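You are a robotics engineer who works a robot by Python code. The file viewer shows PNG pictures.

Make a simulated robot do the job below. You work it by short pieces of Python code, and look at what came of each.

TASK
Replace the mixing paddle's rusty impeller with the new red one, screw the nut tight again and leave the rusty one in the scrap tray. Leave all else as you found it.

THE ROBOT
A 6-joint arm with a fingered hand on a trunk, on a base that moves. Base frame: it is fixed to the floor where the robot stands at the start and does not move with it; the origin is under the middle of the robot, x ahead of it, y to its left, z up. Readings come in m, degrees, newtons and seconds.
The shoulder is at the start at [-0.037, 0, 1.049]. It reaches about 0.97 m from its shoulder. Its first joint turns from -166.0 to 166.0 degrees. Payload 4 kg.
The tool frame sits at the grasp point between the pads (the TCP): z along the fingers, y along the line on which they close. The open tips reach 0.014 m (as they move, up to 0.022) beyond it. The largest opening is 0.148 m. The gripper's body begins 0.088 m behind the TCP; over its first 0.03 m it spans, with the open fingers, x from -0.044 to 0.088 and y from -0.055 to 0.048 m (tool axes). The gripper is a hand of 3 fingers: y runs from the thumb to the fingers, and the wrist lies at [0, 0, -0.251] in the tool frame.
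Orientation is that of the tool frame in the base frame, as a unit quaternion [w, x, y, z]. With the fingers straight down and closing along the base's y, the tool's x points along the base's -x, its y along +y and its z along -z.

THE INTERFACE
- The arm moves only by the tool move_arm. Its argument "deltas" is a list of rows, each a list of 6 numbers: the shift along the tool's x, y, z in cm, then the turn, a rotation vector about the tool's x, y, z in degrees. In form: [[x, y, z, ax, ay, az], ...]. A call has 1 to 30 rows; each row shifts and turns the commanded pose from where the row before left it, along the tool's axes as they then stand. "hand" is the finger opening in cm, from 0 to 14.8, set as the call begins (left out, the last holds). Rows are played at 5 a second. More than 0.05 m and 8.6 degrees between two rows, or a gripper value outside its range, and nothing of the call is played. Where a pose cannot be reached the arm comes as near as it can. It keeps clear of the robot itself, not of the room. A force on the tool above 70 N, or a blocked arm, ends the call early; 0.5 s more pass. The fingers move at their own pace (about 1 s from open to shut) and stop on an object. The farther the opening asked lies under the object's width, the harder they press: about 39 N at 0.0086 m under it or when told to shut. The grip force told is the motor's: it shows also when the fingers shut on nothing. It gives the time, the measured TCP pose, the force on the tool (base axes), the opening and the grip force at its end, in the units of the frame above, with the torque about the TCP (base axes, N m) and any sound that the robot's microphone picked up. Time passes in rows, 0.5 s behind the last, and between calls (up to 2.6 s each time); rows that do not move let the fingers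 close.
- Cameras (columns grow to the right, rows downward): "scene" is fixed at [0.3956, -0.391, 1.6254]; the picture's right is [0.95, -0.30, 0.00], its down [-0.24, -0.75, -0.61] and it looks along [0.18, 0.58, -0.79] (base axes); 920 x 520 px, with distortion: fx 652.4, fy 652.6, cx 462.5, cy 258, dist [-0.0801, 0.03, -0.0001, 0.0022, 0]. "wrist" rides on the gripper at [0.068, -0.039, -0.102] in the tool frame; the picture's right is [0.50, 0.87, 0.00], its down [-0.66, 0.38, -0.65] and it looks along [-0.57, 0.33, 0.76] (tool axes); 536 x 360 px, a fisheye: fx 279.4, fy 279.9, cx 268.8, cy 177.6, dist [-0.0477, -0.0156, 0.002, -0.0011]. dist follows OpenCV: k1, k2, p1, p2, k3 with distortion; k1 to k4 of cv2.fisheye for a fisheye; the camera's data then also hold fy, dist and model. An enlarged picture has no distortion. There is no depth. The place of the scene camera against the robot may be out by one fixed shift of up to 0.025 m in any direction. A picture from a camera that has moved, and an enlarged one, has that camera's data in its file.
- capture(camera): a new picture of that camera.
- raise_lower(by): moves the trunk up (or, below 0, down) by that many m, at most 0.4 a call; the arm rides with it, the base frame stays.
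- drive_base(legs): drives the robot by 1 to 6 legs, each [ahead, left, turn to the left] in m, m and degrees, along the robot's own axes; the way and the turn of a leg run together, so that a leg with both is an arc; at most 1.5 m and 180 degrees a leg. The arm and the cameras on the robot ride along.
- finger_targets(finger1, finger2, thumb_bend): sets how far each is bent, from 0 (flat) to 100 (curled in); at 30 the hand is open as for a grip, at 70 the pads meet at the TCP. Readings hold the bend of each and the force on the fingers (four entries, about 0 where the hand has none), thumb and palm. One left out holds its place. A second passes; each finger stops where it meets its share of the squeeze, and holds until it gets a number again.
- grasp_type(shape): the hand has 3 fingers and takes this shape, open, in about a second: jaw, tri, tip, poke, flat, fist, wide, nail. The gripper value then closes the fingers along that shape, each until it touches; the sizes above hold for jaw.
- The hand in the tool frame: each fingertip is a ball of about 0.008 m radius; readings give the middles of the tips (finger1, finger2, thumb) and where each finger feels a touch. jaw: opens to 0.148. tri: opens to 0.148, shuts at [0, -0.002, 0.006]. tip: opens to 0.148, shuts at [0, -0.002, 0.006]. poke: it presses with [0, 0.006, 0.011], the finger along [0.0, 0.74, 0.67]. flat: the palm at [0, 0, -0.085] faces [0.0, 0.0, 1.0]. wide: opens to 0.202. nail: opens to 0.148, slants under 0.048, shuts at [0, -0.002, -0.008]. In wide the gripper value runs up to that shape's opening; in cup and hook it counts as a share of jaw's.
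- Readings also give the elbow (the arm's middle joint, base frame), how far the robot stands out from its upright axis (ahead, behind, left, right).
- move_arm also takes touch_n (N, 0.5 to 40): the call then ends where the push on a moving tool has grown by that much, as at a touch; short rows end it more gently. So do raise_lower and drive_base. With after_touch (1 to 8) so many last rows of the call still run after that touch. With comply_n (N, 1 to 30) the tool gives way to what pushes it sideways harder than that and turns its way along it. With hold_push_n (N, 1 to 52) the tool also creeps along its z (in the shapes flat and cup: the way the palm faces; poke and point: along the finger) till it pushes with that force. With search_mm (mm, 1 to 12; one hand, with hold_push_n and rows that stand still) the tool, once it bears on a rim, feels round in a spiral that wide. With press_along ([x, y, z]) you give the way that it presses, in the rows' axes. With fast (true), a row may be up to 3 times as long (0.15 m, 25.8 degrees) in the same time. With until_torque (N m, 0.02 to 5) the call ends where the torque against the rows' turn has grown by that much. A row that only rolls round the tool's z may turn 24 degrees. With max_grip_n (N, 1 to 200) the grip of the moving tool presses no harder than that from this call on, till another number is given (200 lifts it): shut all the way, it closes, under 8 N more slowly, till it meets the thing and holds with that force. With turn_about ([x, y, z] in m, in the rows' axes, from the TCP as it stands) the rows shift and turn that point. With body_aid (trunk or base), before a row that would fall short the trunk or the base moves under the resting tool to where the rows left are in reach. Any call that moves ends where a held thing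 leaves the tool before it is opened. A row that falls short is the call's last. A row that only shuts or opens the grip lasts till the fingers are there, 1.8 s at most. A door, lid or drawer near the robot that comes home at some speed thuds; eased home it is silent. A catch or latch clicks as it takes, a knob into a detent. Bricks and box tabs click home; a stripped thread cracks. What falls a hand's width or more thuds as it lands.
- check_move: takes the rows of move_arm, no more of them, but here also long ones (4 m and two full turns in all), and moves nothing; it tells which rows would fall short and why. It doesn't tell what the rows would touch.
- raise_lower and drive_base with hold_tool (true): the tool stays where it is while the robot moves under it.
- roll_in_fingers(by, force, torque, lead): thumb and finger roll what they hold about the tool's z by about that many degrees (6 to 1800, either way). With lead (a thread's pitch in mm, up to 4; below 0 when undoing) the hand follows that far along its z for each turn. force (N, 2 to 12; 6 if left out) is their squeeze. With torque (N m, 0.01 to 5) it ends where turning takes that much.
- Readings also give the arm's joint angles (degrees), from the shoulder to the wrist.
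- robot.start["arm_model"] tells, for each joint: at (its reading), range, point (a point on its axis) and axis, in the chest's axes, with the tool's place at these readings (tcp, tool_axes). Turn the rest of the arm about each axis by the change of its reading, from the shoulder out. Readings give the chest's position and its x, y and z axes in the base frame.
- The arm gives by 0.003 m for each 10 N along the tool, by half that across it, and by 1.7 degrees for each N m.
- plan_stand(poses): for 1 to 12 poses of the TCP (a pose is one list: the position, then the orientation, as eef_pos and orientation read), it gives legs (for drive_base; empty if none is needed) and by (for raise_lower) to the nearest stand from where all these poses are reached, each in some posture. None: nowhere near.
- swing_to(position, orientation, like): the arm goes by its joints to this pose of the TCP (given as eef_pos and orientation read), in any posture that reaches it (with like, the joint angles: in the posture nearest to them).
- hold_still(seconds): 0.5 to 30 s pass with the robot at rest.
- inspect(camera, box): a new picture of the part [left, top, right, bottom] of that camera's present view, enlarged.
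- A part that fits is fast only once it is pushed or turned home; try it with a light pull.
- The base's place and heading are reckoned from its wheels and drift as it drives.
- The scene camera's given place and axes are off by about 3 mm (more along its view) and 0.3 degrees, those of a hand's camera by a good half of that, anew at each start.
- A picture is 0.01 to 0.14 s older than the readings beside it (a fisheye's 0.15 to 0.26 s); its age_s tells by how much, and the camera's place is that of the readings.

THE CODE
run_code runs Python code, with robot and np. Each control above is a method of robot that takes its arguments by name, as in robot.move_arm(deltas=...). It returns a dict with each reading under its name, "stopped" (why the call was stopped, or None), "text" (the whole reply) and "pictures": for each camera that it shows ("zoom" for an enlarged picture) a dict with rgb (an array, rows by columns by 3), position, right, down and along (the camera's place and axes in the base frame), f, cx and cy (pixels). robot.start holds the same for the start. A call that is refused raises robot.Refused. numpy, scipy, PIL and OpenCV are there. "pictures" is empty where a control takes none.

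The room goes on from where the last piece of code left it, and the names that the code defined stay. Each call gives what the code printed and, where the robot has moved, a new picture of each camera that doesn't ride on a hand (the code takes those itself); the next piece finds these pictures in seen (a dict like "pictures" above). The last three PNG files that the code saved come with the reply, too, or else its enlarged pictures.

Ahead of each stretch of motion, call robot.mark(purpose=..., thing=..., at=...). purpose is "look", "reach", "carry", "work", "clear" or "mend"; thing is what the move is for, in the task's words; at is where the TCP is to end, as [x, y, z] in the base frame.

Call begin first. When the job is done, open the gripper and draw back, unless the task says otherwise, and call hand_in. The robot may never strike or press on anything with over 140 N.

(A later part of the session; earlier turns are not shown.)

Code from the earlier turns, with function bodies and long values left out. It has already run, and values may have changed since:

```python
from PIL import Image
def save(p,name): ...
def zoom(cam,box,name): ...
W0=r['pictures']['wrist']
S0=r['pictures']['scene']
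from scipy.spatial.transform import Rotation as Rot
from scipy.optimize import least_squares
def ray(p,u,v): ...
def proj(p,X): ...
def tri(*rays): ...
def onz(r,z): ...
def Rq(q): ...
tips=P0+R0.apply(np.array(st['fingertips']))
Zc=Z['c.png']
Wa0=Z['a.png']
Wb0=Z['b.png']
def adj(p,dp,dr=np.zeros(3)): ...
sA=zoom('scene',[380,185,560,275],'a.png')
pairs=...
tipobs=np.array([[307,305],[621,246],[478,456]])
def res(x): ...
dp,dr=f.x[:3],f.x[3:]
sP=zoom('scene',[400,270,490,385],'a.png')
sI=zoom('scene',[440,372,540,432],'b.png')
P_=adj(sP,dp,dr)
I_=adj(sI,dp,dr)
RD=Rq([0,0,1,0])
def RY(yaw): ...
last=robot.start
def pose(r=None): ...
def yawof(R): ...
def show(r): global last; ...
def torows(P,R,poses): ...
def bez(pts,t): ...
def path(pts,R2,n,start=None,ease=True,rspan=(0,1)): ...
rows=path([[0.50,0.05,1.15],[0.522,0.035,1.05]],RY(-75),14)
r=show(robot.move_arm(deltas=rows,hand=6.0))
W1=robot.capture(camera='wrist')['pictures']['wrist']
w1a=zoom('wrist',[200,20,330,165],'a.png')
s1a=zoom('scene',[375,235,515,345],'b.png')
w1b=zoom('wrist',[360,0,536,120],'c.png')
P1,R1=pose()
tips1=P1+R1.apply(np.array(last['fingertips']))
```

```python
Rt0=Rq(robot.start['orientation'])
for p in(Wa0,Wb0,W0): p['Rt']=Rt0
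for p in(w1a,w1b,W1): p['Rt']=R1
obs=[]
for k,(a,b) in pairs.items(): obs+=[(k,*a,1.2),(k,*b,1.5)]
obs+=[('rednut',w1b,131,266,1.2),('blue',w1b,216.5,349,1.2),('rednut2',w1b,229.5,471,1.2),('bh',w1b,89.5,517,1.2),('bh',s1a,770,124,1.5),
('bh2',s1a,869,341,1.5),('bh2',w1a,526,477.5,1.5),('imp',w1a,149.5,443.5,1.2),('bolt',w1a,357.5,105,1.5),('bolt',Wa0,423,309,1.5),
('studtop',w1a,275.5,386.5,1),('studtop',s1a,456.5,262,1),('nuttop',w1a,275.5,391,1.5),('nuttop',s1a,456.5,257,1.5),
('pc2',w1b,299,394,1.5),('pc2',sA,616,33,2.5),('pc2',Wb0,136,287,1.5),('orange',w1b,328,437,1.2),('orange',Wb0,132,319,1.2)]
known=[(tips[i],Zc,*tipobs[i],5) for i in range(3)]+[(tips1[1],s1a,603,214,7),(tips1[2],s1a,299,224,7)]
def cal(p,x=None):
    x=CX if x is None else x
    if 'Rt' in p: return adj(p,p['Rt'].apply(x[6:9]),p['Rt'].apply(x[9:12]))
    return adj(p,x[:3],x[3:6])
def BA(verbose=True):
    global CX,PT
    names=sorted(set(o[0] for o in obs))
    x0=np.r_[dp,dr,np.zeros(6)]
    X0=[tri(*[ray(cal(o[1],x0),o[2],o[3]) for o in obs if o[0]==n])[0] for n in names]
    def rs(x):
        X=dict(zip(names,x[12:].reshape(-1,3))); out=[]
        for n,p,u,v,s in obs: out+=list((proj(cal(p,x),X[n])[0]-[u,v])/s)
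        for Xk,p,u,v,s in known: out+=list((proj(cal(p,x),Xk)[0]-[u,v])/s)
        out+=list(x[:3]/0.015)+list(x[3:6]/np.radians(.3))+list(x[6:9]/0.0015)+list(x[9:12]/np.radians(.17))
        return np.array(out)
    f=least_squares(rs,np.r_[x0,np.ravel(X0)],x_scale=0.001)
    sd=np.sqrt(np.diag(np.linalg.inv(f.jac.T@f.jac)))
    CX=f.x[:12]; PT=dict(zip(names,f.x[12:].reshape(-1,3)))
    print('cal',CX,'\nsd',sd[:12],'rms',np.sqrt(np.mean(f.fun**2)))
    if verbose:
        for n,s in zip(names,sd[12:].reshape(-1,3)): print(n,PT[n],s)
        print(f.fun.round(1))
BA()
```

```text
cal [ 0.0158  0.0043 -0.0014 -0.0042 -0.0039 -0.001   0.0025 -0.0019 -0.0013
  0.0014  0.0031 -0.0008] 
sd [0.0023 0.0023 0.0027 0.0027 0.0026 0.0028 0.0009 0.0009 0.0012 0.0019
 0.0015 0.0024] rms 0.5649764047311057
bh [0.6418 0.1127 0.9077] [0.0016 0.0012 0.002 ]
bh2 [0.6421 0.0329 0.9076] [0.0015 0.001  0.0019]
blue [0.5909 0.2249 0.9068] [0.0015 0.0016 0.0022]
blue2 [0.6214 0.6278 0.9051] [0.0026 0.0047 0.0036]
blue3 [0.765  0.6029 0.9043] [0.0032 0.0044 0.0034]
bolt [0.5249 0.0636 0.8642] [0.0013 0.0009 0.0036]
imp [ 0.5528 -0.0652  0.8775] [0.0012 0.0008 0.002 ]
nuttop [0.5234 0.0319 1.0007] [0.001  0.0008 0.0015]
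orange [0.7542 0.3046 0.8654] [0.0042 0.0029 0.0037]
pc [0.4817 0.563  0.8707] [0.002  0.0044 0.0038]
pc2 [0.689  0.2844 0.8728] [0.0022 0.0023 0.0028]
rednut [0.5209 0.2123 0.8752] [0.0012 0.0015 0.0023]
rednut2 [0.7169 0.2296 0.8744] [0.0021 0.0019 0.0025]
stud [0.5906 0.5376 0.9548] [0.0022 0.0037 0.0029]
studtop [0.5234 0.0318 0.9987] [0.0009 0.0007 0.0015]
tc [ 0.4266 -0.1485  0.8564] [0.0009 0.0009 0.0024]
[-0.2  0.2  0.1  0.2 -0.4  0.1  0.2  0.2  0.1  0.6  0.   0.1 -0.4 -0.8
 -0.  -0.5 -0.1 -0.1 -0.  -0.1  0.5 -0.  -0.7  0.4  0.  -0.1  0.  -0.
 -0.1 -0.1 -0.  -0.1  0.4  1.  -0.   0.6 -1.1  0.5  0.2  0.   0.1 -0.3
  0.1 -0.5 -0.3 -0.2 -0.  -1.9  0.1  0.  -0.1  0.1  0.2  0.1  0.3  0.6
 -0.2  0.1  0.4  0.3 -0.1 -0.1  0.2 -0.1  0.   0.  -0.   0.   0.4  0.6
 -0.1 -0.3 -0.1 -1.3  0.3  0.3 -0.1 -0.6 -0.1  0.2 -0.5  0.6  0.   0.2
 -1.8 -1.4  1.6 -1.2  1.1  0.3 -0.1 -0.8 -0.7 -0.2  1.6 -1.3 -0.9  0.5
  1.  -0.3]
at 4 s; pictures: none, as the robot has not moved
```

```python
from PIL import ImageDraw
AX=PT['nuttop'][:2].copy()
def circ(c,r,z,n=90):
    a=np.linspace(0,2*np.pi,n); return np.c_[c[0]+r*np.cos(a),c[1]+r*np.sin(a),np.full(n,z)]
def overlay(p,curves,name,scale=1,crop=None):
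    im=Image.fromarray(p['rgb']); 
    if crop: im=im.crop(crop)
    else: crop=(0,0)
    im=im.resize((int(im.width*scale),int(im.height*scale)),Image.BICUBIC); d=ImageDraw.Draw(im)
    cols=['lime','cyan','yellow','magenta','white','orange']
    for i,c in enumerate(curves):
        uv=(proj(cal(p),c)+0.5-np.array(crop[:2]))*scale
        for u,v in uv: d.ellipse([u-1,v-1,u+1,v+1],fill=cols[i%6])
    im.save(name)
def fitcirc(data,x0,fixc=None):
    def rs(x):
        c=x[:2] if fixc is None else fixc
        out=[]
        for p,pts in data:
            for u,v in pts:
                X=onz(ray(cal(p),u,v),x[3]); out.append(np.linalg.norm(X[:2]-c)-x[2])
        return np.array(out)*1000
    f=least_squares(rs,x0,x_scale=.001); return f.x,f.fun.round(2)
print(fitcirc([(s1a,[(344,300),(573,300),(458,205),(458,398)]),(w1a,[(141,342),(412,342),(277,464),(277,211)])],[*AX,.0285,.98]))
for z in(0.96,0.962,0.964,0.966): print(z,[np.linalg.norm(onz(ray(cal(p),u,v),z)[:2]-AX).round(4) for p,u,v in[(s1a,460,437),(w1a,277,179)]])
for z in(0.985,0.987,0.989,0.991): print(z,[np.linalg.norm(onz(ray(cal(p),u,v),z)[:2]-AX).round(4) for p,u,v in[(s1a,471,333),(w1a,280,295)]])
for p,pts in[(s1a,[(398,267),(405,231),(443,210),(485,215),(515,248),(509,283),(471,304),(424,298)]),(w1a,[(201,388),(222,436),(273,457),(326,440),(350,393),(330,345),(279,321),(225,340)])]:
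    X=np.array([onz(ray(cal(p),*u),1.0003) for u in pts]); c=X.mean(0); d=X-c
    print(c,np.linalg.norm(d,axis=1),np.degrees(np.arctan2(d[:,1],d[:,0]))%45)
# square hole of the new impeller
X=np.array([onz(ray(cal(sI),*u),0.8775) for u in[(430,237),(487,222),(507,276),(449,293)]]); c=X.mean(0); d=X-c
print(c,np.linalg.norm(np.roll(X,1,0)-X,axis=1),(np.degrees(np.arctan2(d[:,1],d[:,0]))-45+45)%90-45)
overlay(s1a,[circ(AX,.0285,.982),circ(AX,.0285,.964),circ(AX,.0147,1.0005),circ(AX,.0147,.988)],'a.png',1.5,(250,170,680,518))
overlay(w1a,[circ(AX,.0285,.982),circ(AX,.0285,.964),circ(AX,.0147,1.0005),circ(AX,.0147,.988)],'b.png',1.5)
```

```text
(array([0.5236, 0.0317, 0.0289, 0.9823]), array([ 0.06, -0.1 ,  0.41,  0.39, -0.22, -0.16, -0.12, -0.25]))
0.96 [np.float64(0.027), np.float64(0.0278)]
0.962 [np.float64(0.0283), np.float64(0.0283)]
0.964 [np.float64(0.0295), np.float64(0.0289)]
0.966 [np.float64(0.0307), np.float64(0.0295)]
0.985 [np.float64(0.0126), np.float64(0.013)]
0.987 [np.float64(0.0139), np.float64(0.0138)]
0.989 [np.float64(0.0152), np.float64(0.0146)]
0.991 [np.float64(0.0165), np.float64(0.0155)]
[0.5235 0.0323 1.0003] [0.0147 0.0151 0.0147 0.0145 0.0148 0.0153 0.0146 0.0146] [39.9533 41.6057 41.6597 43.856  38.0481 41.7881 42.9243 40.6576]
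[0.5237 0.0316 1.0003] [0.0147 0.015  0.0151 0.015  0.0147 0.0143 0.0147 0.0145] [41.9028 42.5326 42.742  43.2239 44.3299 44.055  42.5655 41.3032]
[ 0.5531 -0.0646  0.8775] [0.0091 0.0087 0.0089 0.0089] [-1.961  -0.08   -0.6152  0.0918]
at 4 s; pictures: a.png, b.png
```

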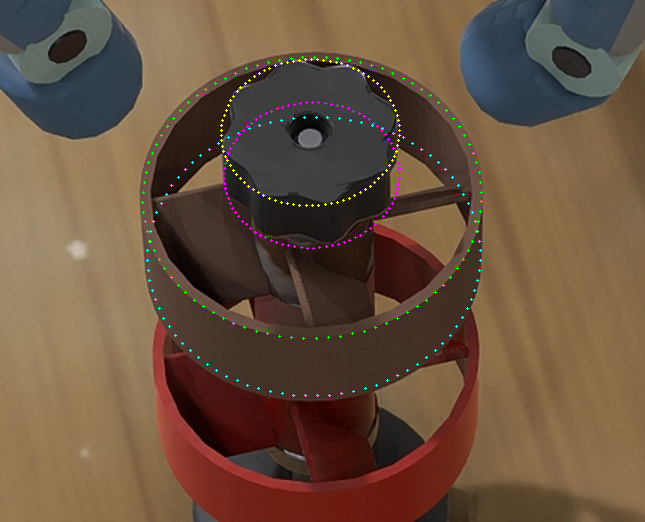

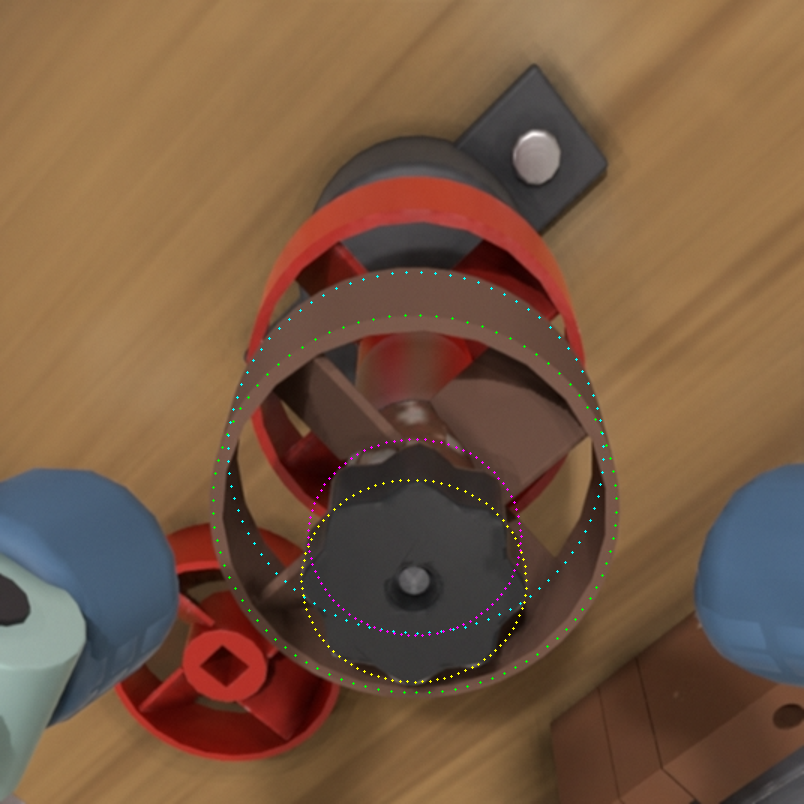

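```python
AX=np.array([0.5235,0.0319])
robot.mark(purpose='reach',thing='nut',at=[*AX,1.0015])
rows=path([[*AX,1.03],[*AX,1.0015]],RY(-75),5)
r=show(robot.move_arm(deltas=rows,hand=4.2))
r=show(robot.move_arm(deltas=[[0]*6]*3,hand=0)); print(r['text'])
w2=zoom('wrist',[200,90,340,230],'a.png'); s2=zoom('scene',[395,255,495,330],'b.png')
```

```text
t 5.6 stop None P [0.5217 0.0325 1.0023] ypr [-75.14  -0.07   0.09] F [-0.4, -0.6, -0.7] M [-0.03, 0.02, 0.0] w 0.04 gf 0.1 ff [0.0, 0.0, 0.0, 0.0, 0.0, 0.1] j [-3.6, 20.9, 0.0, 81.1, -0.7, 67.7, -11.0]
t 7.4 stop None P [0.5231 0.0333 1.0016] ypr [-75.14  -0.07   0.09] F [-0.5, -0.1, 1.0] M [0.0, 0.06, 0.05] w 0.0228 gf 27.5 ff [23.8, 23.2, 0.0, 0.1, 27.7, 0.0] j [-3.6, 20.9, 0.0, 81.2, -0.7, 67.7, -11.1]
time_s: 7.4
eef_pos: [0.5231, 0.0333, 1.0016]
orientation: [0.0, 0.61, 0.793, 0.001]
ft_force: [-0.5, -0.1, 1.0]
mean force: [-0.48, -0.33, 0.03]
moment: [0.0, 0.06, 0.05]
width: 0.0228
grasp_force: 27.5
shape: tip
bend: [65.0, 64.0, 64.0]
finger forces: [23.8, 23.2, 0.0, 0.1, 27.7, 0.0]
fingertips: [[0.0154, 0.0098, 0.0052], [-0.0166, 0.0112, 0.0053], [0.0004, -0.0185, 0.0064]]
touch: [[0.0124, 0.007, 0.0053], [-0.0135, 0.0079, 0.0052], [0.0008, -0.0124, 0.006]]
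joint angles: [-3.6, 20.9, 0.0, 81.2, -0.7, 67.7, -11.1]
elbow: [0.1849, 0.0111, 1.3474]
joints allow a turn about the tool's z of: [180.0, -160.0]
trunk travel left (down, up): [-0.2, 0.117]
robot x, y, heading: [0.0012, -0.0019, -0.0]
stands out: [0.574, 0.309, 0.359, 0.26]
chest position: [-0.0661, -0.0013, 1.0543]
chest axes: [[0.9839, 0.0, -0.1789], [0.0, 1.0, 0.0001], [0.1789, -0.0001, 0.9839]]
a.png 3.59 times; it has an f, cx and cy of its own {'position': array([0.4682, 0.0866, 1.1042]), 'right': array([ 0.7095,  0.7047, -0.0008]), 'down': array([ 0.5342, -0.537 ,  0.6529]), 'along': array([ 0.4597, -0.4637, -0.7574]), 'f': 1002.5, 'cx': 263.1, 'cy': 337.7, 'age_s': 0.174}
b.png 6.89 times; it has an f, cx and cy of its own {'position': array([ 0.3956, -0.391 ,  1.6254]), 'right': array([ 0.9545, -0.2982,  0.    ]), 'down': array([-0.2358, -0.7549, -0.612 ]), 'along': array([ 0.1825,  0.5842, -0.7908]), 'f': 4494.7, 'cx': 581.0, 'cy': 20.6, 'age_s': 0.023}
at 7 s; pictures: scene, a.png, b.png
```

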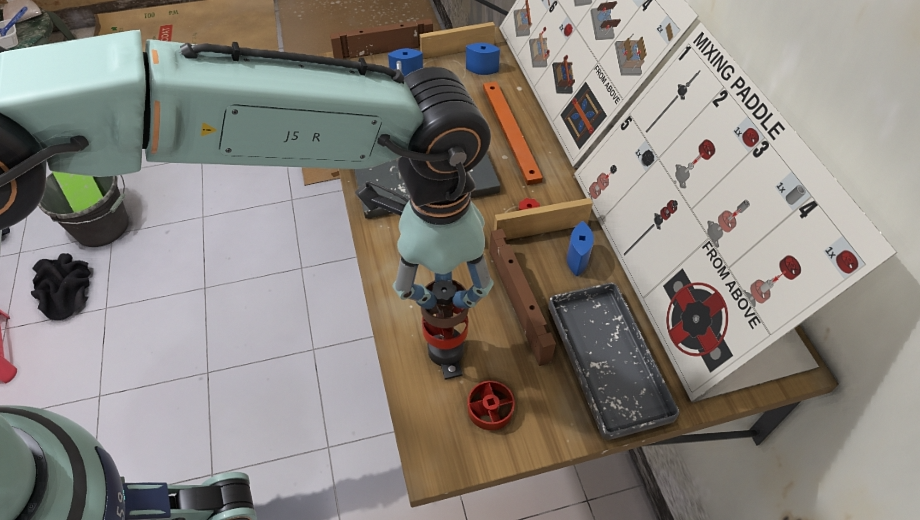

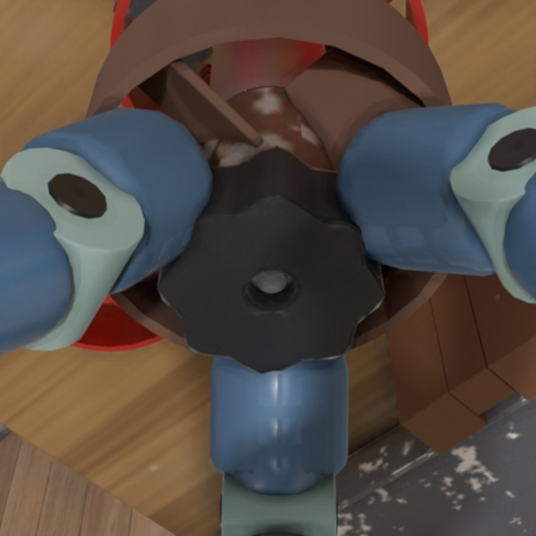

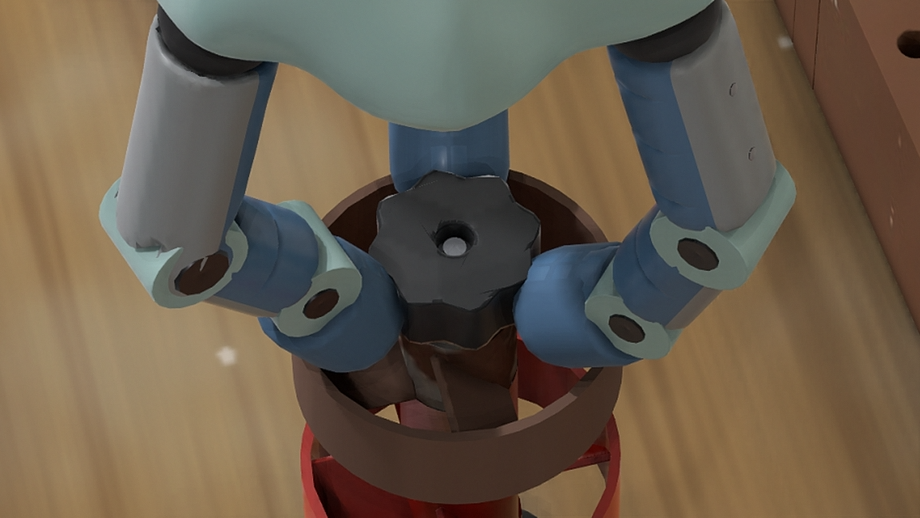

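```python
robot.mark(purpose='work',thing='nut',at=[*AX,1.002])
def turnrows(angs,pitch): return [[0,0,round(pitch*a/360/10,5),0,0,a] for a in angs]
r=show(robot.move_arm(deltas=turnrows([-2,-2,-2,-2,-3,-4,-6,-10,-15,-20,-20,-20,-20,-15,-8],1.5),until_torque=0.35)); print(r['text'])
w3=zoom('wrist',[200,90,340,230],'a.png'); s3=zoom('scene',[395,255,495,330],'b.png')
```

```text
t 10.8 stop None P [0.5221 0.0308 1.0023] ypr [73.74 -0.02 -0.41] F [-1.9, -4.9, -0.4] M [-0.07, -0.08, -0.03] w 0.0229 gf 38.8 ff [39.3, 31.7, 0.0, 0.0, 41.7, 0.0] j [-3.6, 20.9, 0.0, 81.1, -1.1, 67.7, -159.7]
time_s: 10.8
eef_pos: [0.5221, 0.0308, 1.0023]
orientation: [-0.002, -0.6, 0.8, -0.003]
ft_force: [-1.9, -4.9, -0.4]
moment: [-0.07, -0.08, -0.03]
width: 0.0229
grasp_force: 38.8
shape: tip
bend: [65.0, 64.0, 64.0]
finger forces: [39.3, 31.7, 0.0, 0.0, 41.7, 0.0]
fingertips: [[0.0156, 0.0083, 0.0053], [-0.0161, 0.0111, 0.005], [0.0004, -0.0185, 0.0064]]
touch: [[0.011, 0.0062, 0.0045], [-0.013, 0.0061, 0.005], [0.0002, -0.0141, 0.0062]]
joint angles: [-3.6, 20.9, 0.0, 81.1, -1.1, 67.7, -159.7]
elbow: [0.1849, 0.0111, 1.3474]
joints allow a turn about the tool's z of: [330.0, -10.0]
trunk travel left (down, up): [-0.2, 0.117]
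robot x, y, heading: [0.0012, -0.0019, -0.0]
stands out: [0.586, 0.309, 0.358, 0.26]
chest position: [-0.066, -0.0017, 1.0543]
chest axes: [[0.9838, 0.0001, -0.179], [0.0, 1.0, 0.0005], [0.179, -0.0005, 0.9838]]
a.png 3.59 times; it has an f, cx and cy of its own {'position': array([ 0.5419, -0.0454,  1.1046]), 'right': array([-0.9715, -0.2367,  0.0024]), 'down': array([-0.1784,  0.7388,  0.6499]), 'along': array([-0.1556,  0.631 , -0.7601]), 'f': 1002.5, 'cx': 263.1, 'cy': 337.7, 'age_s': 0.177}
b.png 6.89 times; it has an f, cx and cy of its own {'position': array([ 0.3956, -0.391 ,  1.6254]), 'right': array([ 0.9545, -0.2982,  0.    ]), 'down': array([-0.2358, -0.7549, -0.612 ]), 'along': array([ 0.1825,  0.5842, -0.7908]), 'f': 4494.7, 'cx': 581.0, 'cy': 20.6, 'age_s': 0.026}
at 11 s; pictures: scene, a.png, b.png
```

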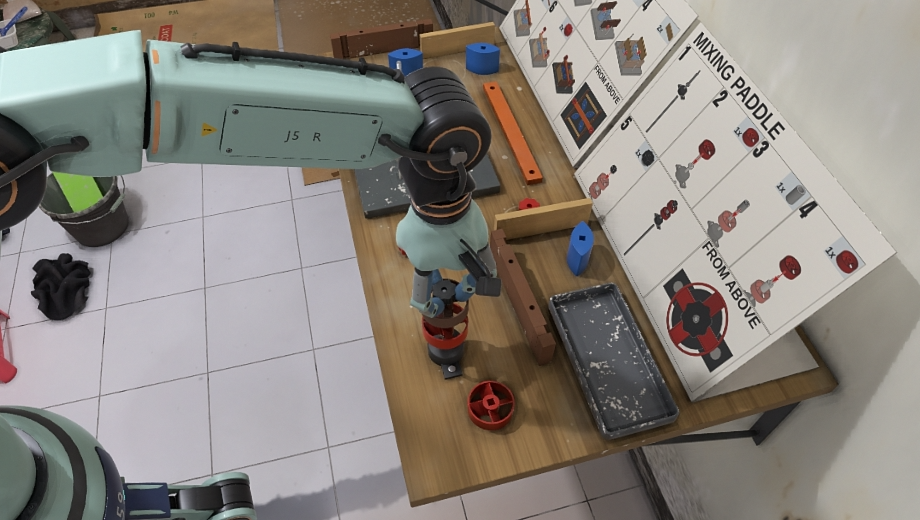

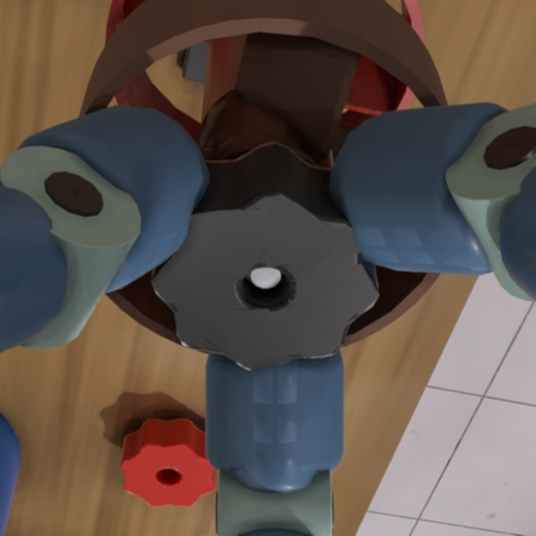

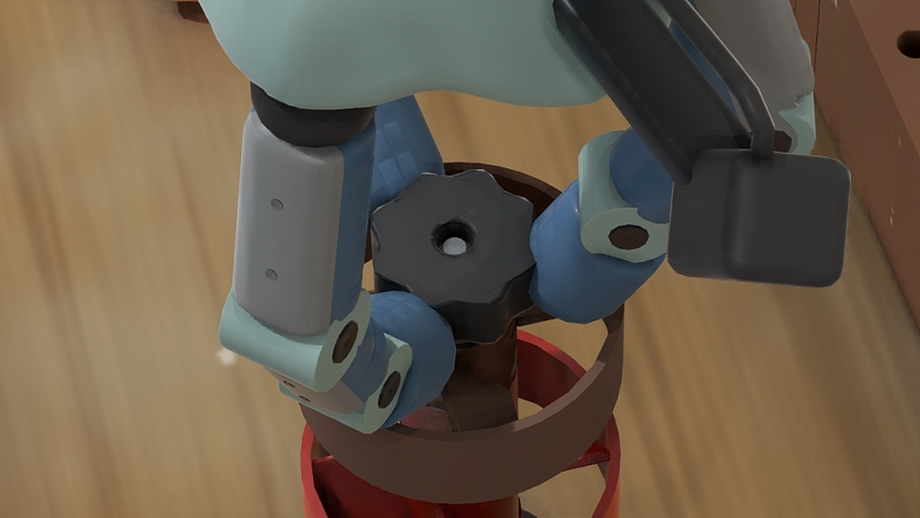

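```python
r=show(robot.roll_in_fingers(by=-720,lead=-1.5,force=6)); print(r['text'])
w4=zoom('wrist',[200,90,340,230],'a.png'); s4=zoom('scene',[395,255,495,330],'b.png')
```

```text
t 78.8 stop None P [0.5233 0.0304 1.007 ] ypr [-106.26   -0.41    0.02] F [-0.4, -0.5, 0.3] M [0.0, 0.0, 0.0] w 0.0322 gf 0.0 ff [0.1, 0.1, 0.0, 0.1, 0.0, 0.0] j [-3.4, 20.6, 0.0, 81.0, -0.6, 67.7, 19.8]
time_s: 78.8
eef_pos: [0.5233, 0.0304, 1.007]
orientation: [0.002, 0.8, 0.6, 0.003]
ft_force: [-0.4, -0.5, 0.3]
mean force: [0.2, -0.16, -0.28]
moment: [0.0, 0.0, 0.0]
width: 0.0322
grasp_force: 0.0
shape: tip
bend: [61.0, 61.0, 61.0]
finger forces: [0.1, 0.1, 0.0, 0.1, 0.0, 0.0]
fingertips: [[0.0206, 0.0118, 0.0057], [-0.0212, 0.0116, 0.0063], [0.0005, -0.0238, 0.0062]]
joint angles: [-3.4, 20.6, 0.0, 81.0, -0.6, 67.7, 19.8]
elbow: [0.1862, 0.0091, 1.3521]
trunk travel left (down, up): [-0.2, 0.117]
robot x, y, heading: [0.0012, -0.0019, -0.0]
stands out: [0.577, 0.309, 0.359, 0.26]
chest position: [-0.0662, -0.0012, 1.0543]
chest axes: [[0.9839, 0.0, -0.1789], [0.0, 1.0, 0.0], [0.1789, 0.0, 0.9839]]
fingers rolled: -720.0
strokes: 6
a.png 3.59 times; it has an f, cx and cy of its own {'position': array([0.505 , 0.1059, 1.1076]), 'right': array([0.9713, 0.2377, 0.0077]), 'down': array([ 0.1749, -0.7355,  0.6545]), 'along': array([ 0.1612, -0.6344, -0.7561]), 'f': 1002.5, 'cx': 263.1, 'cy': 337.7, 'age_s': 0.189}
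b.png 6.89 times; it has an f, cx and cy of its own {'position': array([ 0.3956, -0.391 ,  1.6254]), 'right': array([ 0.9545, -0.2982,  0.    ]), 'down': array([-0.2358, -0.7549, -0.612 ]), 'along': array([ 0.1825,  0.5842, -0.7908]), 'f': 4494.7, 'cx': 581.0, 'cy': 20.6, 'age_s': 0.038}
at 79 s; pictures: scene, a.png, b.png
```

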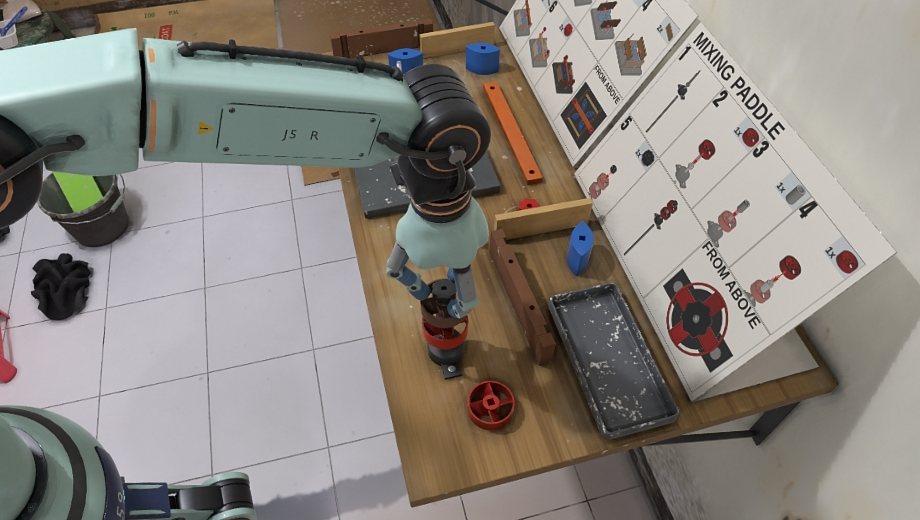

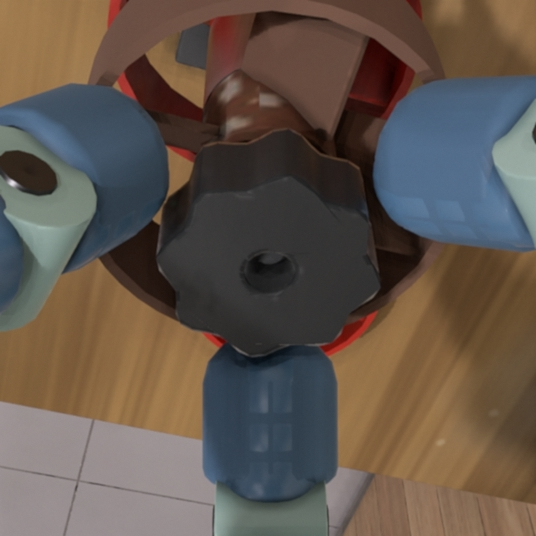

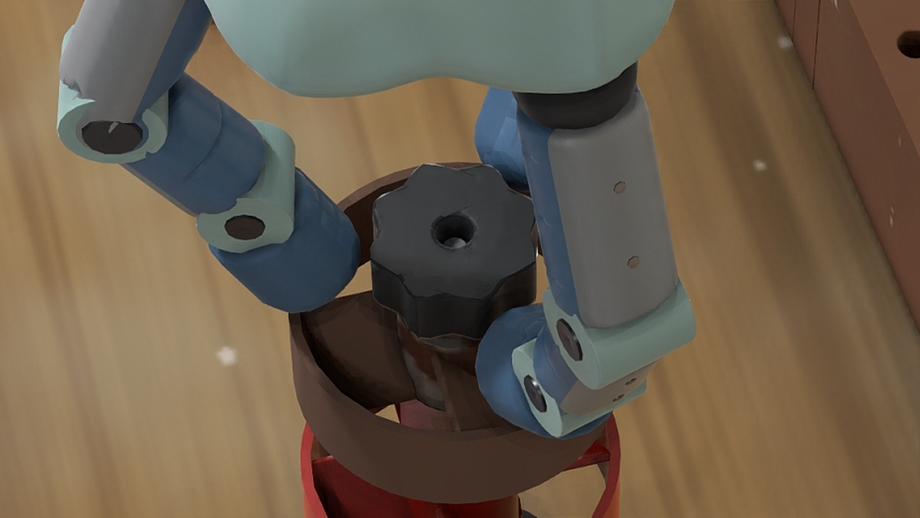

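```python
import re,ast
def chk(rows):
    t=robot.check_move(deltas=rows)['text']
    m=re.search(r'\(base frame\): (\[\[.*\]\])',t); return (np.array(ast.literal_eval(m.group(1))) if m else None),t
print(chk([[0]*6])); print(chk([[0,0,-20,0,0,0]]));print(chk([[0,0,20,0,0,0]])); 
P,R=pose(); print(P+R.apply(np.array(last['fingertips'])), R.apply([0,0,.4]))
print(chk([[0,0,0,0,0,148]])[1])
for p in (s2,s3,s4): pass
for p,uv in((s2,(455.5,238.5)),(s3,(454.5,236.5)),(s4,(454.5,230.5))):
    o,d=ray(cal(p),*uv); t=((AX-o[:2])@d[:2])/(d[:2]@d[:2]); print(o+t*d)
```

```text
(array([[0.541, 0.048, 1.   ],
       [0.529, 0.008, 1.   ],
       [0.501, 0.038, 0.999]]), 'every row is in reach\nfingertips at the last pose, as now bent (base frame): [[0.541, 0.048, 1.0], [0.529, 0.008, 1.0], [0.501, 0.038, 0.999]]')
(array([[0.54 , 0.048, 1.2  ],
       [0.528, 0.007, 1.2  ],
       [0.499, 0.038, 1.199]]), 'every row is in reach\nfingertips at the last pose, as now bent (base frame): [[0.54, 0.048, 1.2], [0.528, 0.007, 1.2], [0.499, 0.038, 1.199]]')
(array([[0.542, 0.048, 0.8  ],
       [0.531, 0.008, 0.8  ],
       [0.502, 0.038, 0.799]]), 'every row is in reach\nfingertips at the last pose, as now bent (base frame): [[0.542, 0.048, 0.8], [0.531, 0.008, 0.8], [0.502, 0.038, 0.799]]')
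[[0.5404 0.0469 1.0014]
 [0.5285 0.0068 1.0007]
 [0.5006 0.0375 1.0006]] [ 0.0029  0.0002 -0.4   ]
every row is in reach
fingertips at the last pose, as now bent (base frame): [[0.518, 0.008, 1.0], [0.506, 0.048, 1.0], [0.547, 0.038, 1.0]]
[0.5236 0.0319 1.001 ]
[0.5235 0.0319 1.0016]
[0.5235 0.0319 1.0034]
at 79 s; pictures: scene
```

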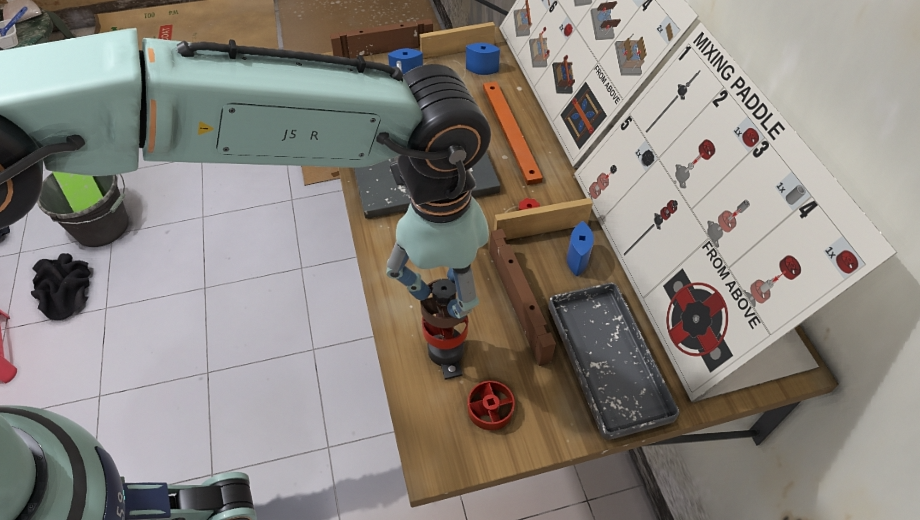

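```python
rng=np.random.default_rng(0)
def cmdpose(n=14):
    P,R=pose(); data=[]
    for i in range(n):
        row=[*rng.uniform(-12,12,3),0,0,rng.uniform(-170,170)]
        T,t=chk([[float(v) for v in row]])
        if T is not None and t.startswith('every row'): data.append((np.array(row),T))
    ft=np.array(last['fingertips'])
    def rs(x):
        Rc=Rot.from_rotvec(x[3:6])*R; f=ft+x[6:].reshape(3,3); out=[]
        for row,T in data:
            out+=list(((P+x[:3]+Rc.apply(row[:3]/100)+(Rc*Rot.from_rotvec(row[3:],degrees=True)).apply(f))-T).ravel()/0.0003)
        return np.r_[out,x[6:]/0.0004]
    f=least_squares(rs,np.zeros(15),x_scale=.001)
    Pc,Rc=P+f.x[:3],Rot.from_rotvec(f.x[3:6])*R
    print('cmd',Pc,yawof(Rc).round(2),len(data),'rms',np.sqrt(np.mean(f.fun**2)).round(2))
    return Pc,Rc
C=cmdpose(); C=cmdpose(24)
```

```text
cmd [0.5238 0.031  1.0058] [-106.21   -0.36    0.07] 13 rms 0.87
cmd [0.5237 0.0311 1.0056] [-106.2    -0.41    0.06] 24 rms 0.92
at 79 s; pictures: scene
```

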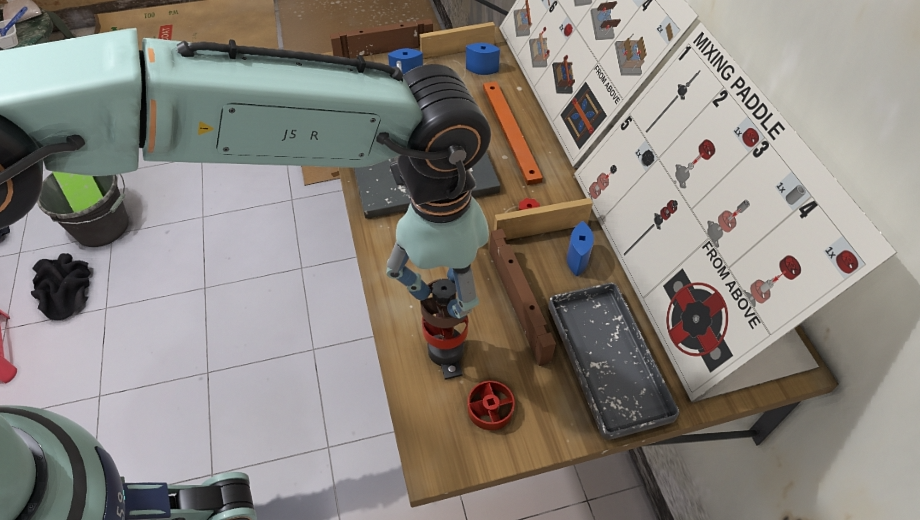

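```python
AX=np.array([0.5231,0.0320])
def mv(poses,**kw):
    global C
    rows=torows(*C,poses)
    r=show(robot.move_arm(deltas=rows,**kw))
    C=poses[-1]
    if r['stopped']: C=cmdpose(20)
    return r
def prof(total,first=8,mx=24):
    s=np.sign(total);T=abs(total)
    a=[first,16]; b=[16,8]; rest=T-sum(a)-sum(b); n=int(np.ceil(rest/(mx-0.2)))
    return s*np.cumsum(a+[rest/n]*n+b)
def rewind(y0,y1,z,hand=4.0,wait=True):
    P=np.array([*AX,z]); ps=[C] if wait else []
    ys=y0+prof(y1-y0); 
    ps+=[(P,RY(y)) for y in ys]
    return mv(ps,hand=hand)
def stroke(y0,y1,z0,extra=0,grip=15,pitch=0.001,**kw):
    ys=y0+prof(y1-y0); ps=[C]
    for i,y in enumerate(ys):
        e=extra*np.clip((i-(len(ys)-4))/3,0,1)
        ps.append((np.array([*AX,z0+pitch*(y-y0)/360+e]),RY(y)))
    return mv(ps,hand=0,max_grip_n=grip,**kw)
def nutz(uv,p):
    o,d=ray(cal(p),*uv); t=((np.array([0.5235,0.0319])-o[:2])@d[:2])/(d[:2]@d[:2]); return o+t*d
turned=149+720
zt=lambda: 1.0016+turned/360*0.001
robot.mark(purpose='work',thing='nut',at=[*AX,1.006])
r=rewind(-106.2,-250,zt(),wait=False)
r=stroke(-250,80,zt(),extra=0.0012); turned+=330
s5=zoom('scene',[395,255,495,330],'b.png')
```

```text
t 81.0 stop None P [0.5243 0.0317 1.0031] ypr [109.79  -0.13   0.19] F [0.9, 0.2, 0.7] M [0.01, -0.02, 0.03] w 0.0392 gf 0.1 ff [0.0, 0.1, 0.0, 0.0, 0.0, 0.0] j [-3.4, 21.0, 0.0, 80.7, -0.4, 67.9, 163.8]
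t 85.7 stop None P [0.524  0.0316 1.0057] ypr [79.77  0.23  0.1 ] F [0.2, -0.2, -1.4] M [-0.02, -0.01, -0.02] w 0.0224 gf 10.6 ff [15.5, 13.2, 0.1, 0.1, 12.2, 0.0] j [-3.5, 21.1, 0.0, 80.4, -0.5, 68.3, -166.2]
b.png 6.89 times; it has an f, cx and cy of its own {'position': array([ 0.3956, -0.391 ,  1.6254]), 'right': array([ 0.9545, -0.2982,  0.    ]), 'down': array([-0.2358, -0.7549, -0.612 ]), 'along': array([ 0.1825,  0.5842, -0.7908]), 'f': 4494.7, 'cx': 581.0, 'cy': 20.6, 'age_s': 0.028}
at 86 s; pictures: scene, b.png
```

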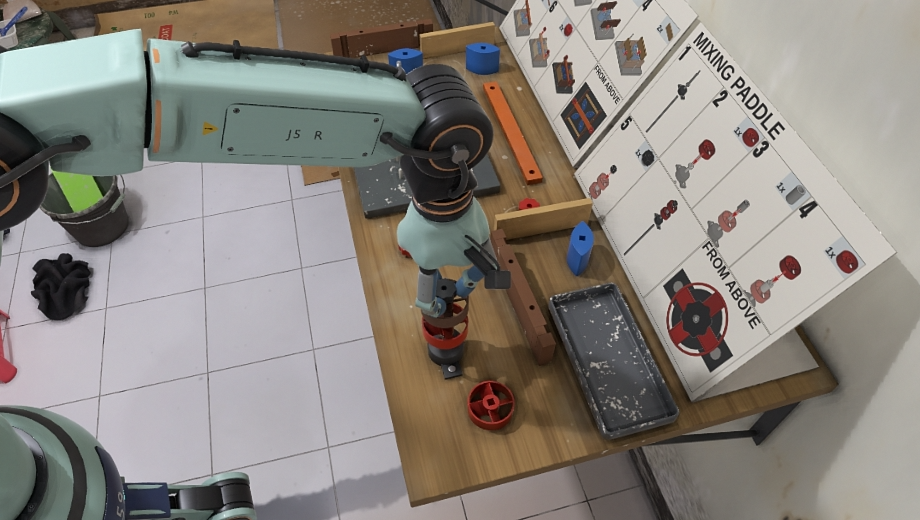

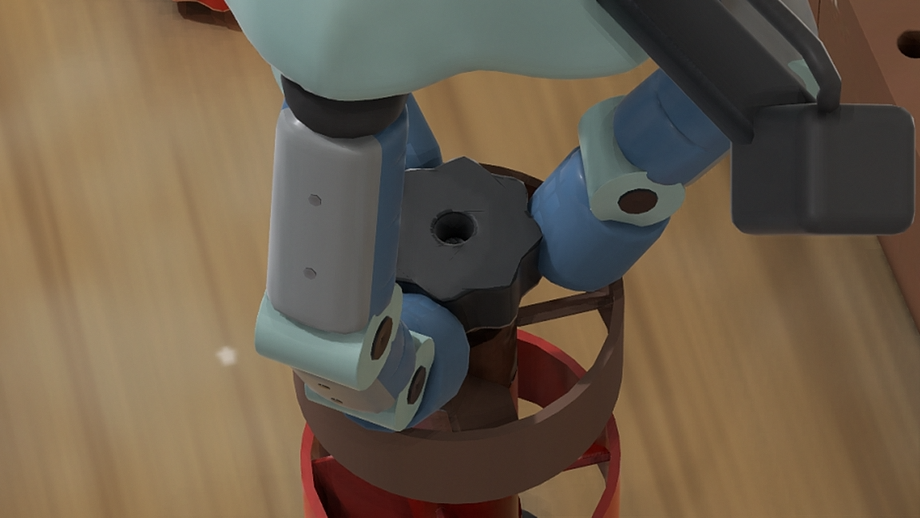

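```python
for k in range(3):
    rewind(80,-250,zt())
    r=stroke(-250,80,zt(),extra=0.0025); turned+=330
    print(turned,r['ft_force'])
    if r['ft_force'][2]>-2.0: break
s5=zoom('scene',[395,255,495,330],'b.png')
```

```text
t 90.1 stop None P [0.5229 0.0322 1.0049] ypr [109.95  -0.07   0.09] F [-0.7, -0.4, 0.2] M [0.0, 0.01, -0.04] w 0.04 gf 0.1 ff [0.0, 0.0, 0.0, 0.0, 0.1, 0.1] j [-3.5, 20.8, 0.0, 80.8, -0.6, 68.1, 163.6]
t 94.4 stop None P [0.5239 0.0326 1.0095] ypr [80.18 -0.09  0.07] F [0.4, 0.2, 0.2] M [0.01, 0.0, 0.0] w 0.0264 gf 10.5 ff [13.0, 10.9, 0.0, 0.1, 11.1, 0.0] j [-3.5, 20.8, 0.0, 80.2, -0.5, 68.8, -166.5]
1529 [0.4, 0.2, 0.2]
b.png 6.89 times; it has an f, cx and cy of its own {'position': array([ 0.3956, -0.391 ,  1.6254]), 'right': array([ 0.9545, -0.2982,  0.    ]), 'down': array([-0.2358, -0.7549, -0.612 ]), 'along': array([ 0.1825,  0.5842, -0.7908]), 'f': 4494.7, 'cx': 581.0, 'cy': 20.6, 'age_s': 0.026}
at 94 s; pictures: scene, b.png
```

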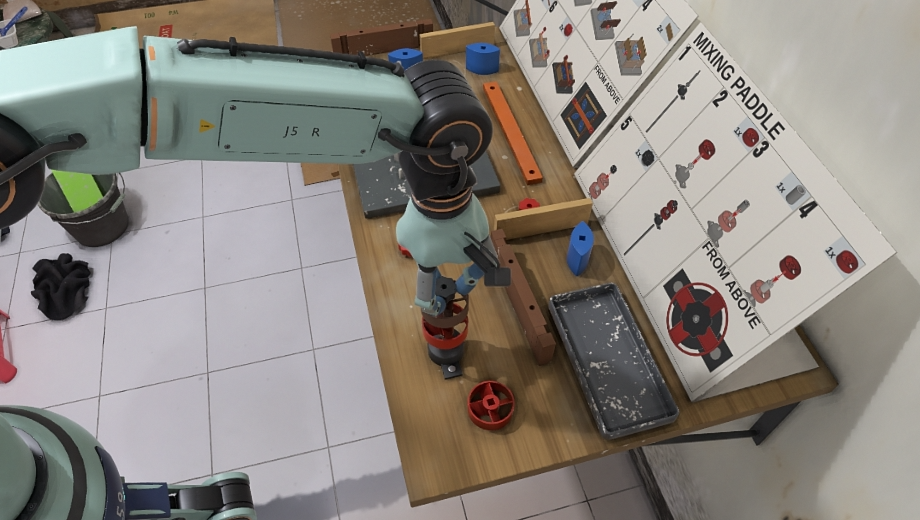

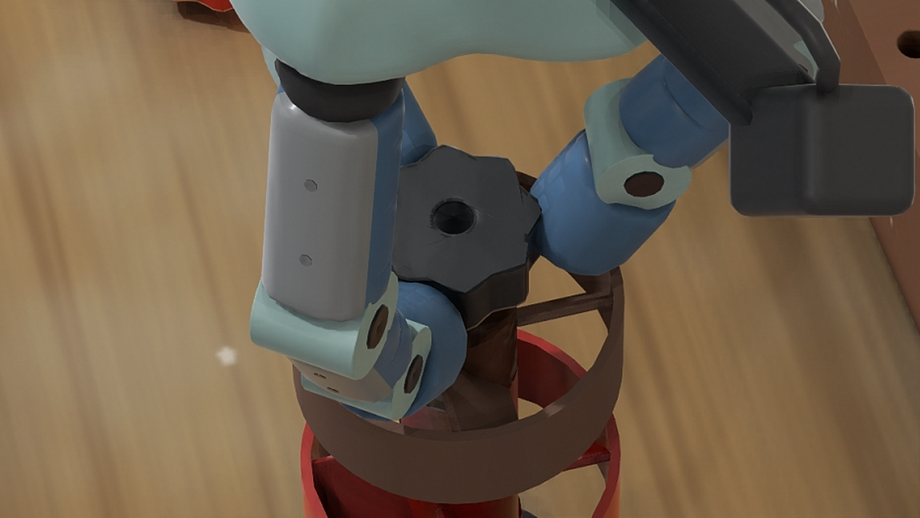

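```python
def ease(t,k=0.7): return (1-k)*t+k*(3*t*t-2*t**3)
def curve(pts,y0,y1,n,yspan=(0,1),start=None,k=0.7):
    P=C[0] if start is None else np.array(start,float); out=[]
    for i in range(1,n+1):
        t=i/n; s=ease(np.clip((t-yspan[0])/(yspan[1]-yspan[0]),0,1),0.5)
        out.append((bez([P]+list(pts),ease(t,k)),RY(y0+(y1-y0)*s)))
    return out
def line(P1,yaw,n,start=None):
    P=C[0] if start is None else np.array(start,float)
    return [(P+(np.array(P1)-P)*i/n,RY(yaw)) for i in range(1,n+1)]
def desc(ps):
    for (P,R),row in zip(ps,torows(*C,ps)): print(P,yawof(R)[0].round(1),'d_ax',np.linalg.norm(P[:2]-AX).round(3),'step',np.linalg.norm(row[:3]).round(2),round(row[5],1))
w6=zoom('wrist',[200,90,340,230],'a.png')
NP=np.array([0.497,0.139])
ps=[(np.array([*AX,z]),RY(80)) for z in(1.012,1.019,1.028)]
ps+=curve([[*AX,1.07],[*NP,1.09],[*NP,1.04],[*NP,0.886]],80,-75,14,yspan=(0,0.72),start=[*AX,1.028],k=0.5)
desc(ps); print(robot.check_move(deltas=torows(*C,ps))['text'])
```

```text
a.png 3.59 times; it has an f, cx and cy of its own {'position': array([ 0.552 , -0.0412,  1.1108]), 'right': array([-0.9392, -0.3436,  0.0009]), 'down': array([-0.2588,  0.7094,  0.6556]), 'along': array([-0.2259,  0.6155, -0.7551]), 'f': 1002.5, 'cx': 263.1, 'cy': 337.7, 'age_s': 0.177}
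[0.5231 0.032  1.012 ] 80.0 d_ax 0.0 step 0.37 0.0
[0.5231 0.032  1.019 ] 80.0 d_ax 0.0 step 0.7 0.0
[0.5231 0.032  1.028 ] 80.0 d_ax 0.0 step 0.9 0.0
[0.5228 0.0331 1.035 ] 70.2 d_ax 0.001 step 0.71 9.8
[0.5218 0.0375 1.0432] 56.7 d_ax 0.006 step 0.94 13.5
[0.5197 0.046  1.0514] 40.4 d_ax 0.014 step 1.2 16.3
[0.5166 0.0586 1.0583] 22.3 d_ax 0.027 step 1.46 18.1
[0.5129 0.0739 1.0622] 3.3 d_ax 0.043 step 1.63 19.1
[0.5089 0.0902 1.0618] -15.8 d_ax 0.06 step 1.68 19.1
[0.5052 0.1056 1.0559] -34.0 d_ax 0.076 step 1.69 18.2
[0.502  0.1184 1.0436] -50.5 d_ax 0.089 step 1.8 16.4
[0.4997 0.1279 1.0249] -64.2 d_ax 0.099 step 2.11 13.7
[0.4982 0.134  1.0005] -74.4 d_ax 0.105 step 2.52 10.2
[0.4974 0.1373 0.9718] -75.0 d_ax 0.108 step 2.89 0.6
[0.4971 0.1386 0.9411] -75.0 d_ax 0.11 step 3.07 0.0
[0.497  0.139  0.9113] -75.0 d_ax 0.11 step 2.97 0.0
[0.497 0.139 0.886] -75.0 d_ax 0.11 step 2.53 0.0
every row is in reach
fingertips at the last pose, as now bent (base frame): [[0.502, 0.16, 0.881], [0.511, 0.127, 0.882], [0.478, 0.134, 0.882]]
at 94 s; pictures: scene, a.png
```

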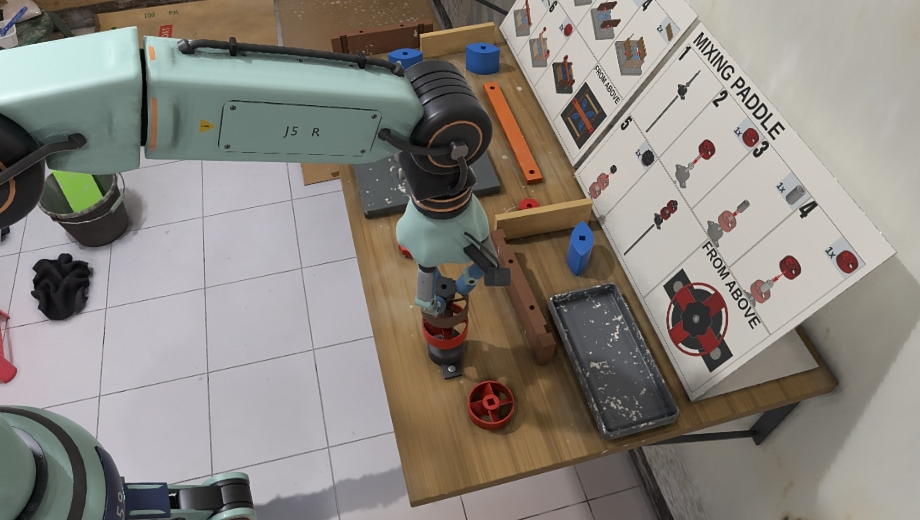

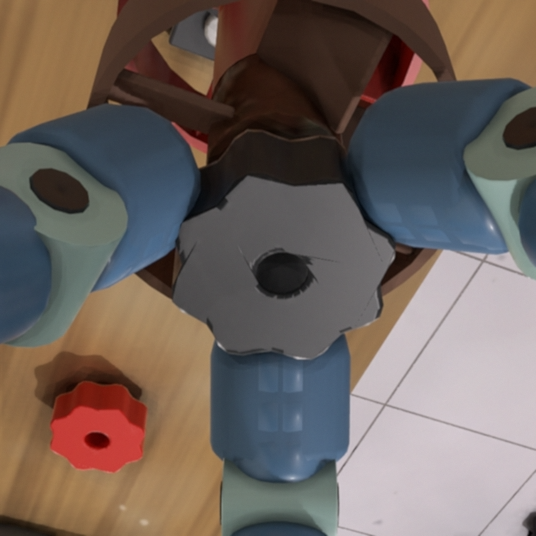

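```python
ps=[(np.array([*AX,z]),RY(80)) for z in(1.012,1.019,1.028)]
ps+=curve([[*AX,1.055],[*NP,1.065],[*NP,1.03],[*NP,0.905]],80,-75,13,yspan=(0,0.77),start=[*AX,1.028],k=0.5)
ps+=[(np.array([*NP,z]),RY(-75)) for z in(0.891,0.884)]
robot.mark(purpose='carry',thing='nut',at=[*NP,0.877])
r=mv(ps)
r=mv(line([*NP,0.872],-75,8),touch_n=2.5); print(r['text'])
w7=zoom('wrist',[200,90,340,230],'a.png'); s7=zoom('scene',[360,230,490,330],'b.png')
```

```text
Traceback (most recent call last):
  File "code21", line 6, in <module>
    r=mv(ps)
  File "code18", line 6, in mv
    r=show(robot.move_arm(deltas=rows,**kw))
           ~~~~~~~~~~~~~~^^^^^^^^^^^^^^^^^^
Refused: row 4 steps farther than a row can; nothing moved
at 94 s; pictures: scene
```

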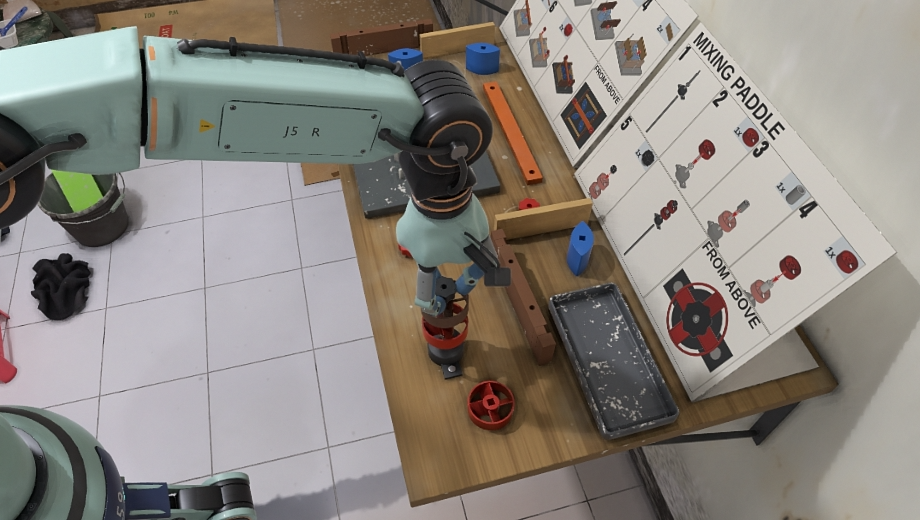

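```python
pts=[np.array([*AX,z]) for z in(1.012,1.019,1.028)]
pts+=[p for p,_ in curve([[*AX,1.055],[*NP,1.065],[*NP,1.03],[*NP,0.905]],0,0,13,start=[*AX,1.028],k=0.5)]
pts+=[np.array([*NP,z]) for z in(0.891,0.884)]
def withyaw(pts,y0,y1,skip=0,rate=8.4):
    n=int(np.ceil(abs(y1-y0)/rate)); assert n+skip<=len(pts),(n,len(pts))
    return [(np.array(p,float),RY(y0+(y1-y0)*np.clip((i+1-skip)/max(n,1),0,1))) for i,p in enumerate(pts)]
ps=withyaw(pts,80,-45,skip=1)
robot.mark(purpose='carry',thing='nut',at=[*NP,0.877])
r=mv(ps)
r=mv(line([*NP,0.872],-45,8),touch_n=2.5); print(r['text'])
w7=zoom('wrist',[200,90,340,230],'a.png'); s7=zoom('scene',[360,230,490,330],'b.png')
```

```text
t 98.5 stop None P [0.4951 0.139  0.8843] ypr [-44.77   0.06   0.15] F [0.3, -0.2, -0.4] M [-0.01, 0.01, 0.0] w 0.0273 gf 10.6 ff [12.1, 8.7, 0.0, 0.1, 7.7, 0.1] j [-15.2, 27.7, 0.0, 91.0, -3.2, 51.4, -28.1]
t 100.6 stop stopped in row 8: the force on the tool changed by as much as was asked; the commanded pose now lies on the row's line, as far along as the tool got P [0.4972 0.1392 0.8759] ypr [-44.92   0.17   0.19] F [0.0, -0.4, 2.1] M [-0.02, 0.04, -0.02] w 0.0256 gf 14.4 ff [14.7, 11.0, 0.0, 0.0, 10.8, 0.1] j [-15.1, 28.4, 0.0, 91.4, -3.3, 50.5, -28.1]
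cmd [0.4968 0.1388 0.8759] [-44.96  -0.     0.05] 20 rms 0.93
time_s: 100.6
eef_pos: [0.4972, 0.1392, 0.8759]
orientation: [-0.002, 0.382, 0.924, 0.001]
ft_force: [0.0, -0.4, 2.1]
moment: [-0.02, 0.04, -0.02]
width: 0.0256
grasp_force: 14.4
shape: tip
bend: [64.0, 65.0, 63.0]
finger forces: [14.7, 11.0, 0.0, 0.0, 10.8, 0.1]
fingertips: [[0.0181, 0.0097, 0.0051], [-0.0149, 0.0085, 0.0053], [-0.0005, -0.0203, 0.0048]]
touch: [[0.0126, 0.008, 0.0048], [-0.0108, 0.0075, 0.0049], [0.0013, -0.0155, 0.0052]]
joint angles: [-15.1, 28.4, 0.0, 91.4, -3.3, 50.5, -28.1]
elbow: [0.2204, 0.0554, 1.32]
joints allow a turn about the tool's z of: [200.0, -140.0]
trunk travel left (down, up): [-0.2, 0.117]
robot x, y, heading: [0.0012, -0.0019, -0.0]
stands out: [0.558, 0.309, 0.359, 0.26]
chest position: [-0.0663, -0.0013, 1.0543]
chest axes: [[0.9839, 0.0, -0.1788], [0.0, 1.0, 0.0001], [0.1788, -0.0001, 0.9839]]
stopped in row 8: the force on the tool changed by as much as was asked; the commanded pose now lies on the row's line, as far along as the tool got
a.png 3.59 times; it has an f, cx and cy of its own {'position': array([0.4219, 0.1577, 0.9781]), 'right': array([0.2544, 0.9671, 0.0001]), 'down': array([ 0.7339, -0.193 ,  0.6513]), 'along': array([ 0.6299, -0.1656, -0.7589]), 'f': 1002.5, 'cx': 263.1, 'cy': 337.7, 'age_s': 0.186}
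b.png 5.16 times; it has an f, cx and cy of its own {'position': array([ 0.3956, -0.391 ,  1.6254]), 'right': array([ 0.9545, -0.2982,  0.    ]), 'down': array([-0.2358, -0.7549, -0.612 ]), 'along': array([ 0.1825,  0.5842, -0.7908]), 'f': 3368.1, 'cx': 654.4, 'cy': 144.7, 'age_s': 0.035}
at 101 s; pictures: scene, a.png, b.png
```

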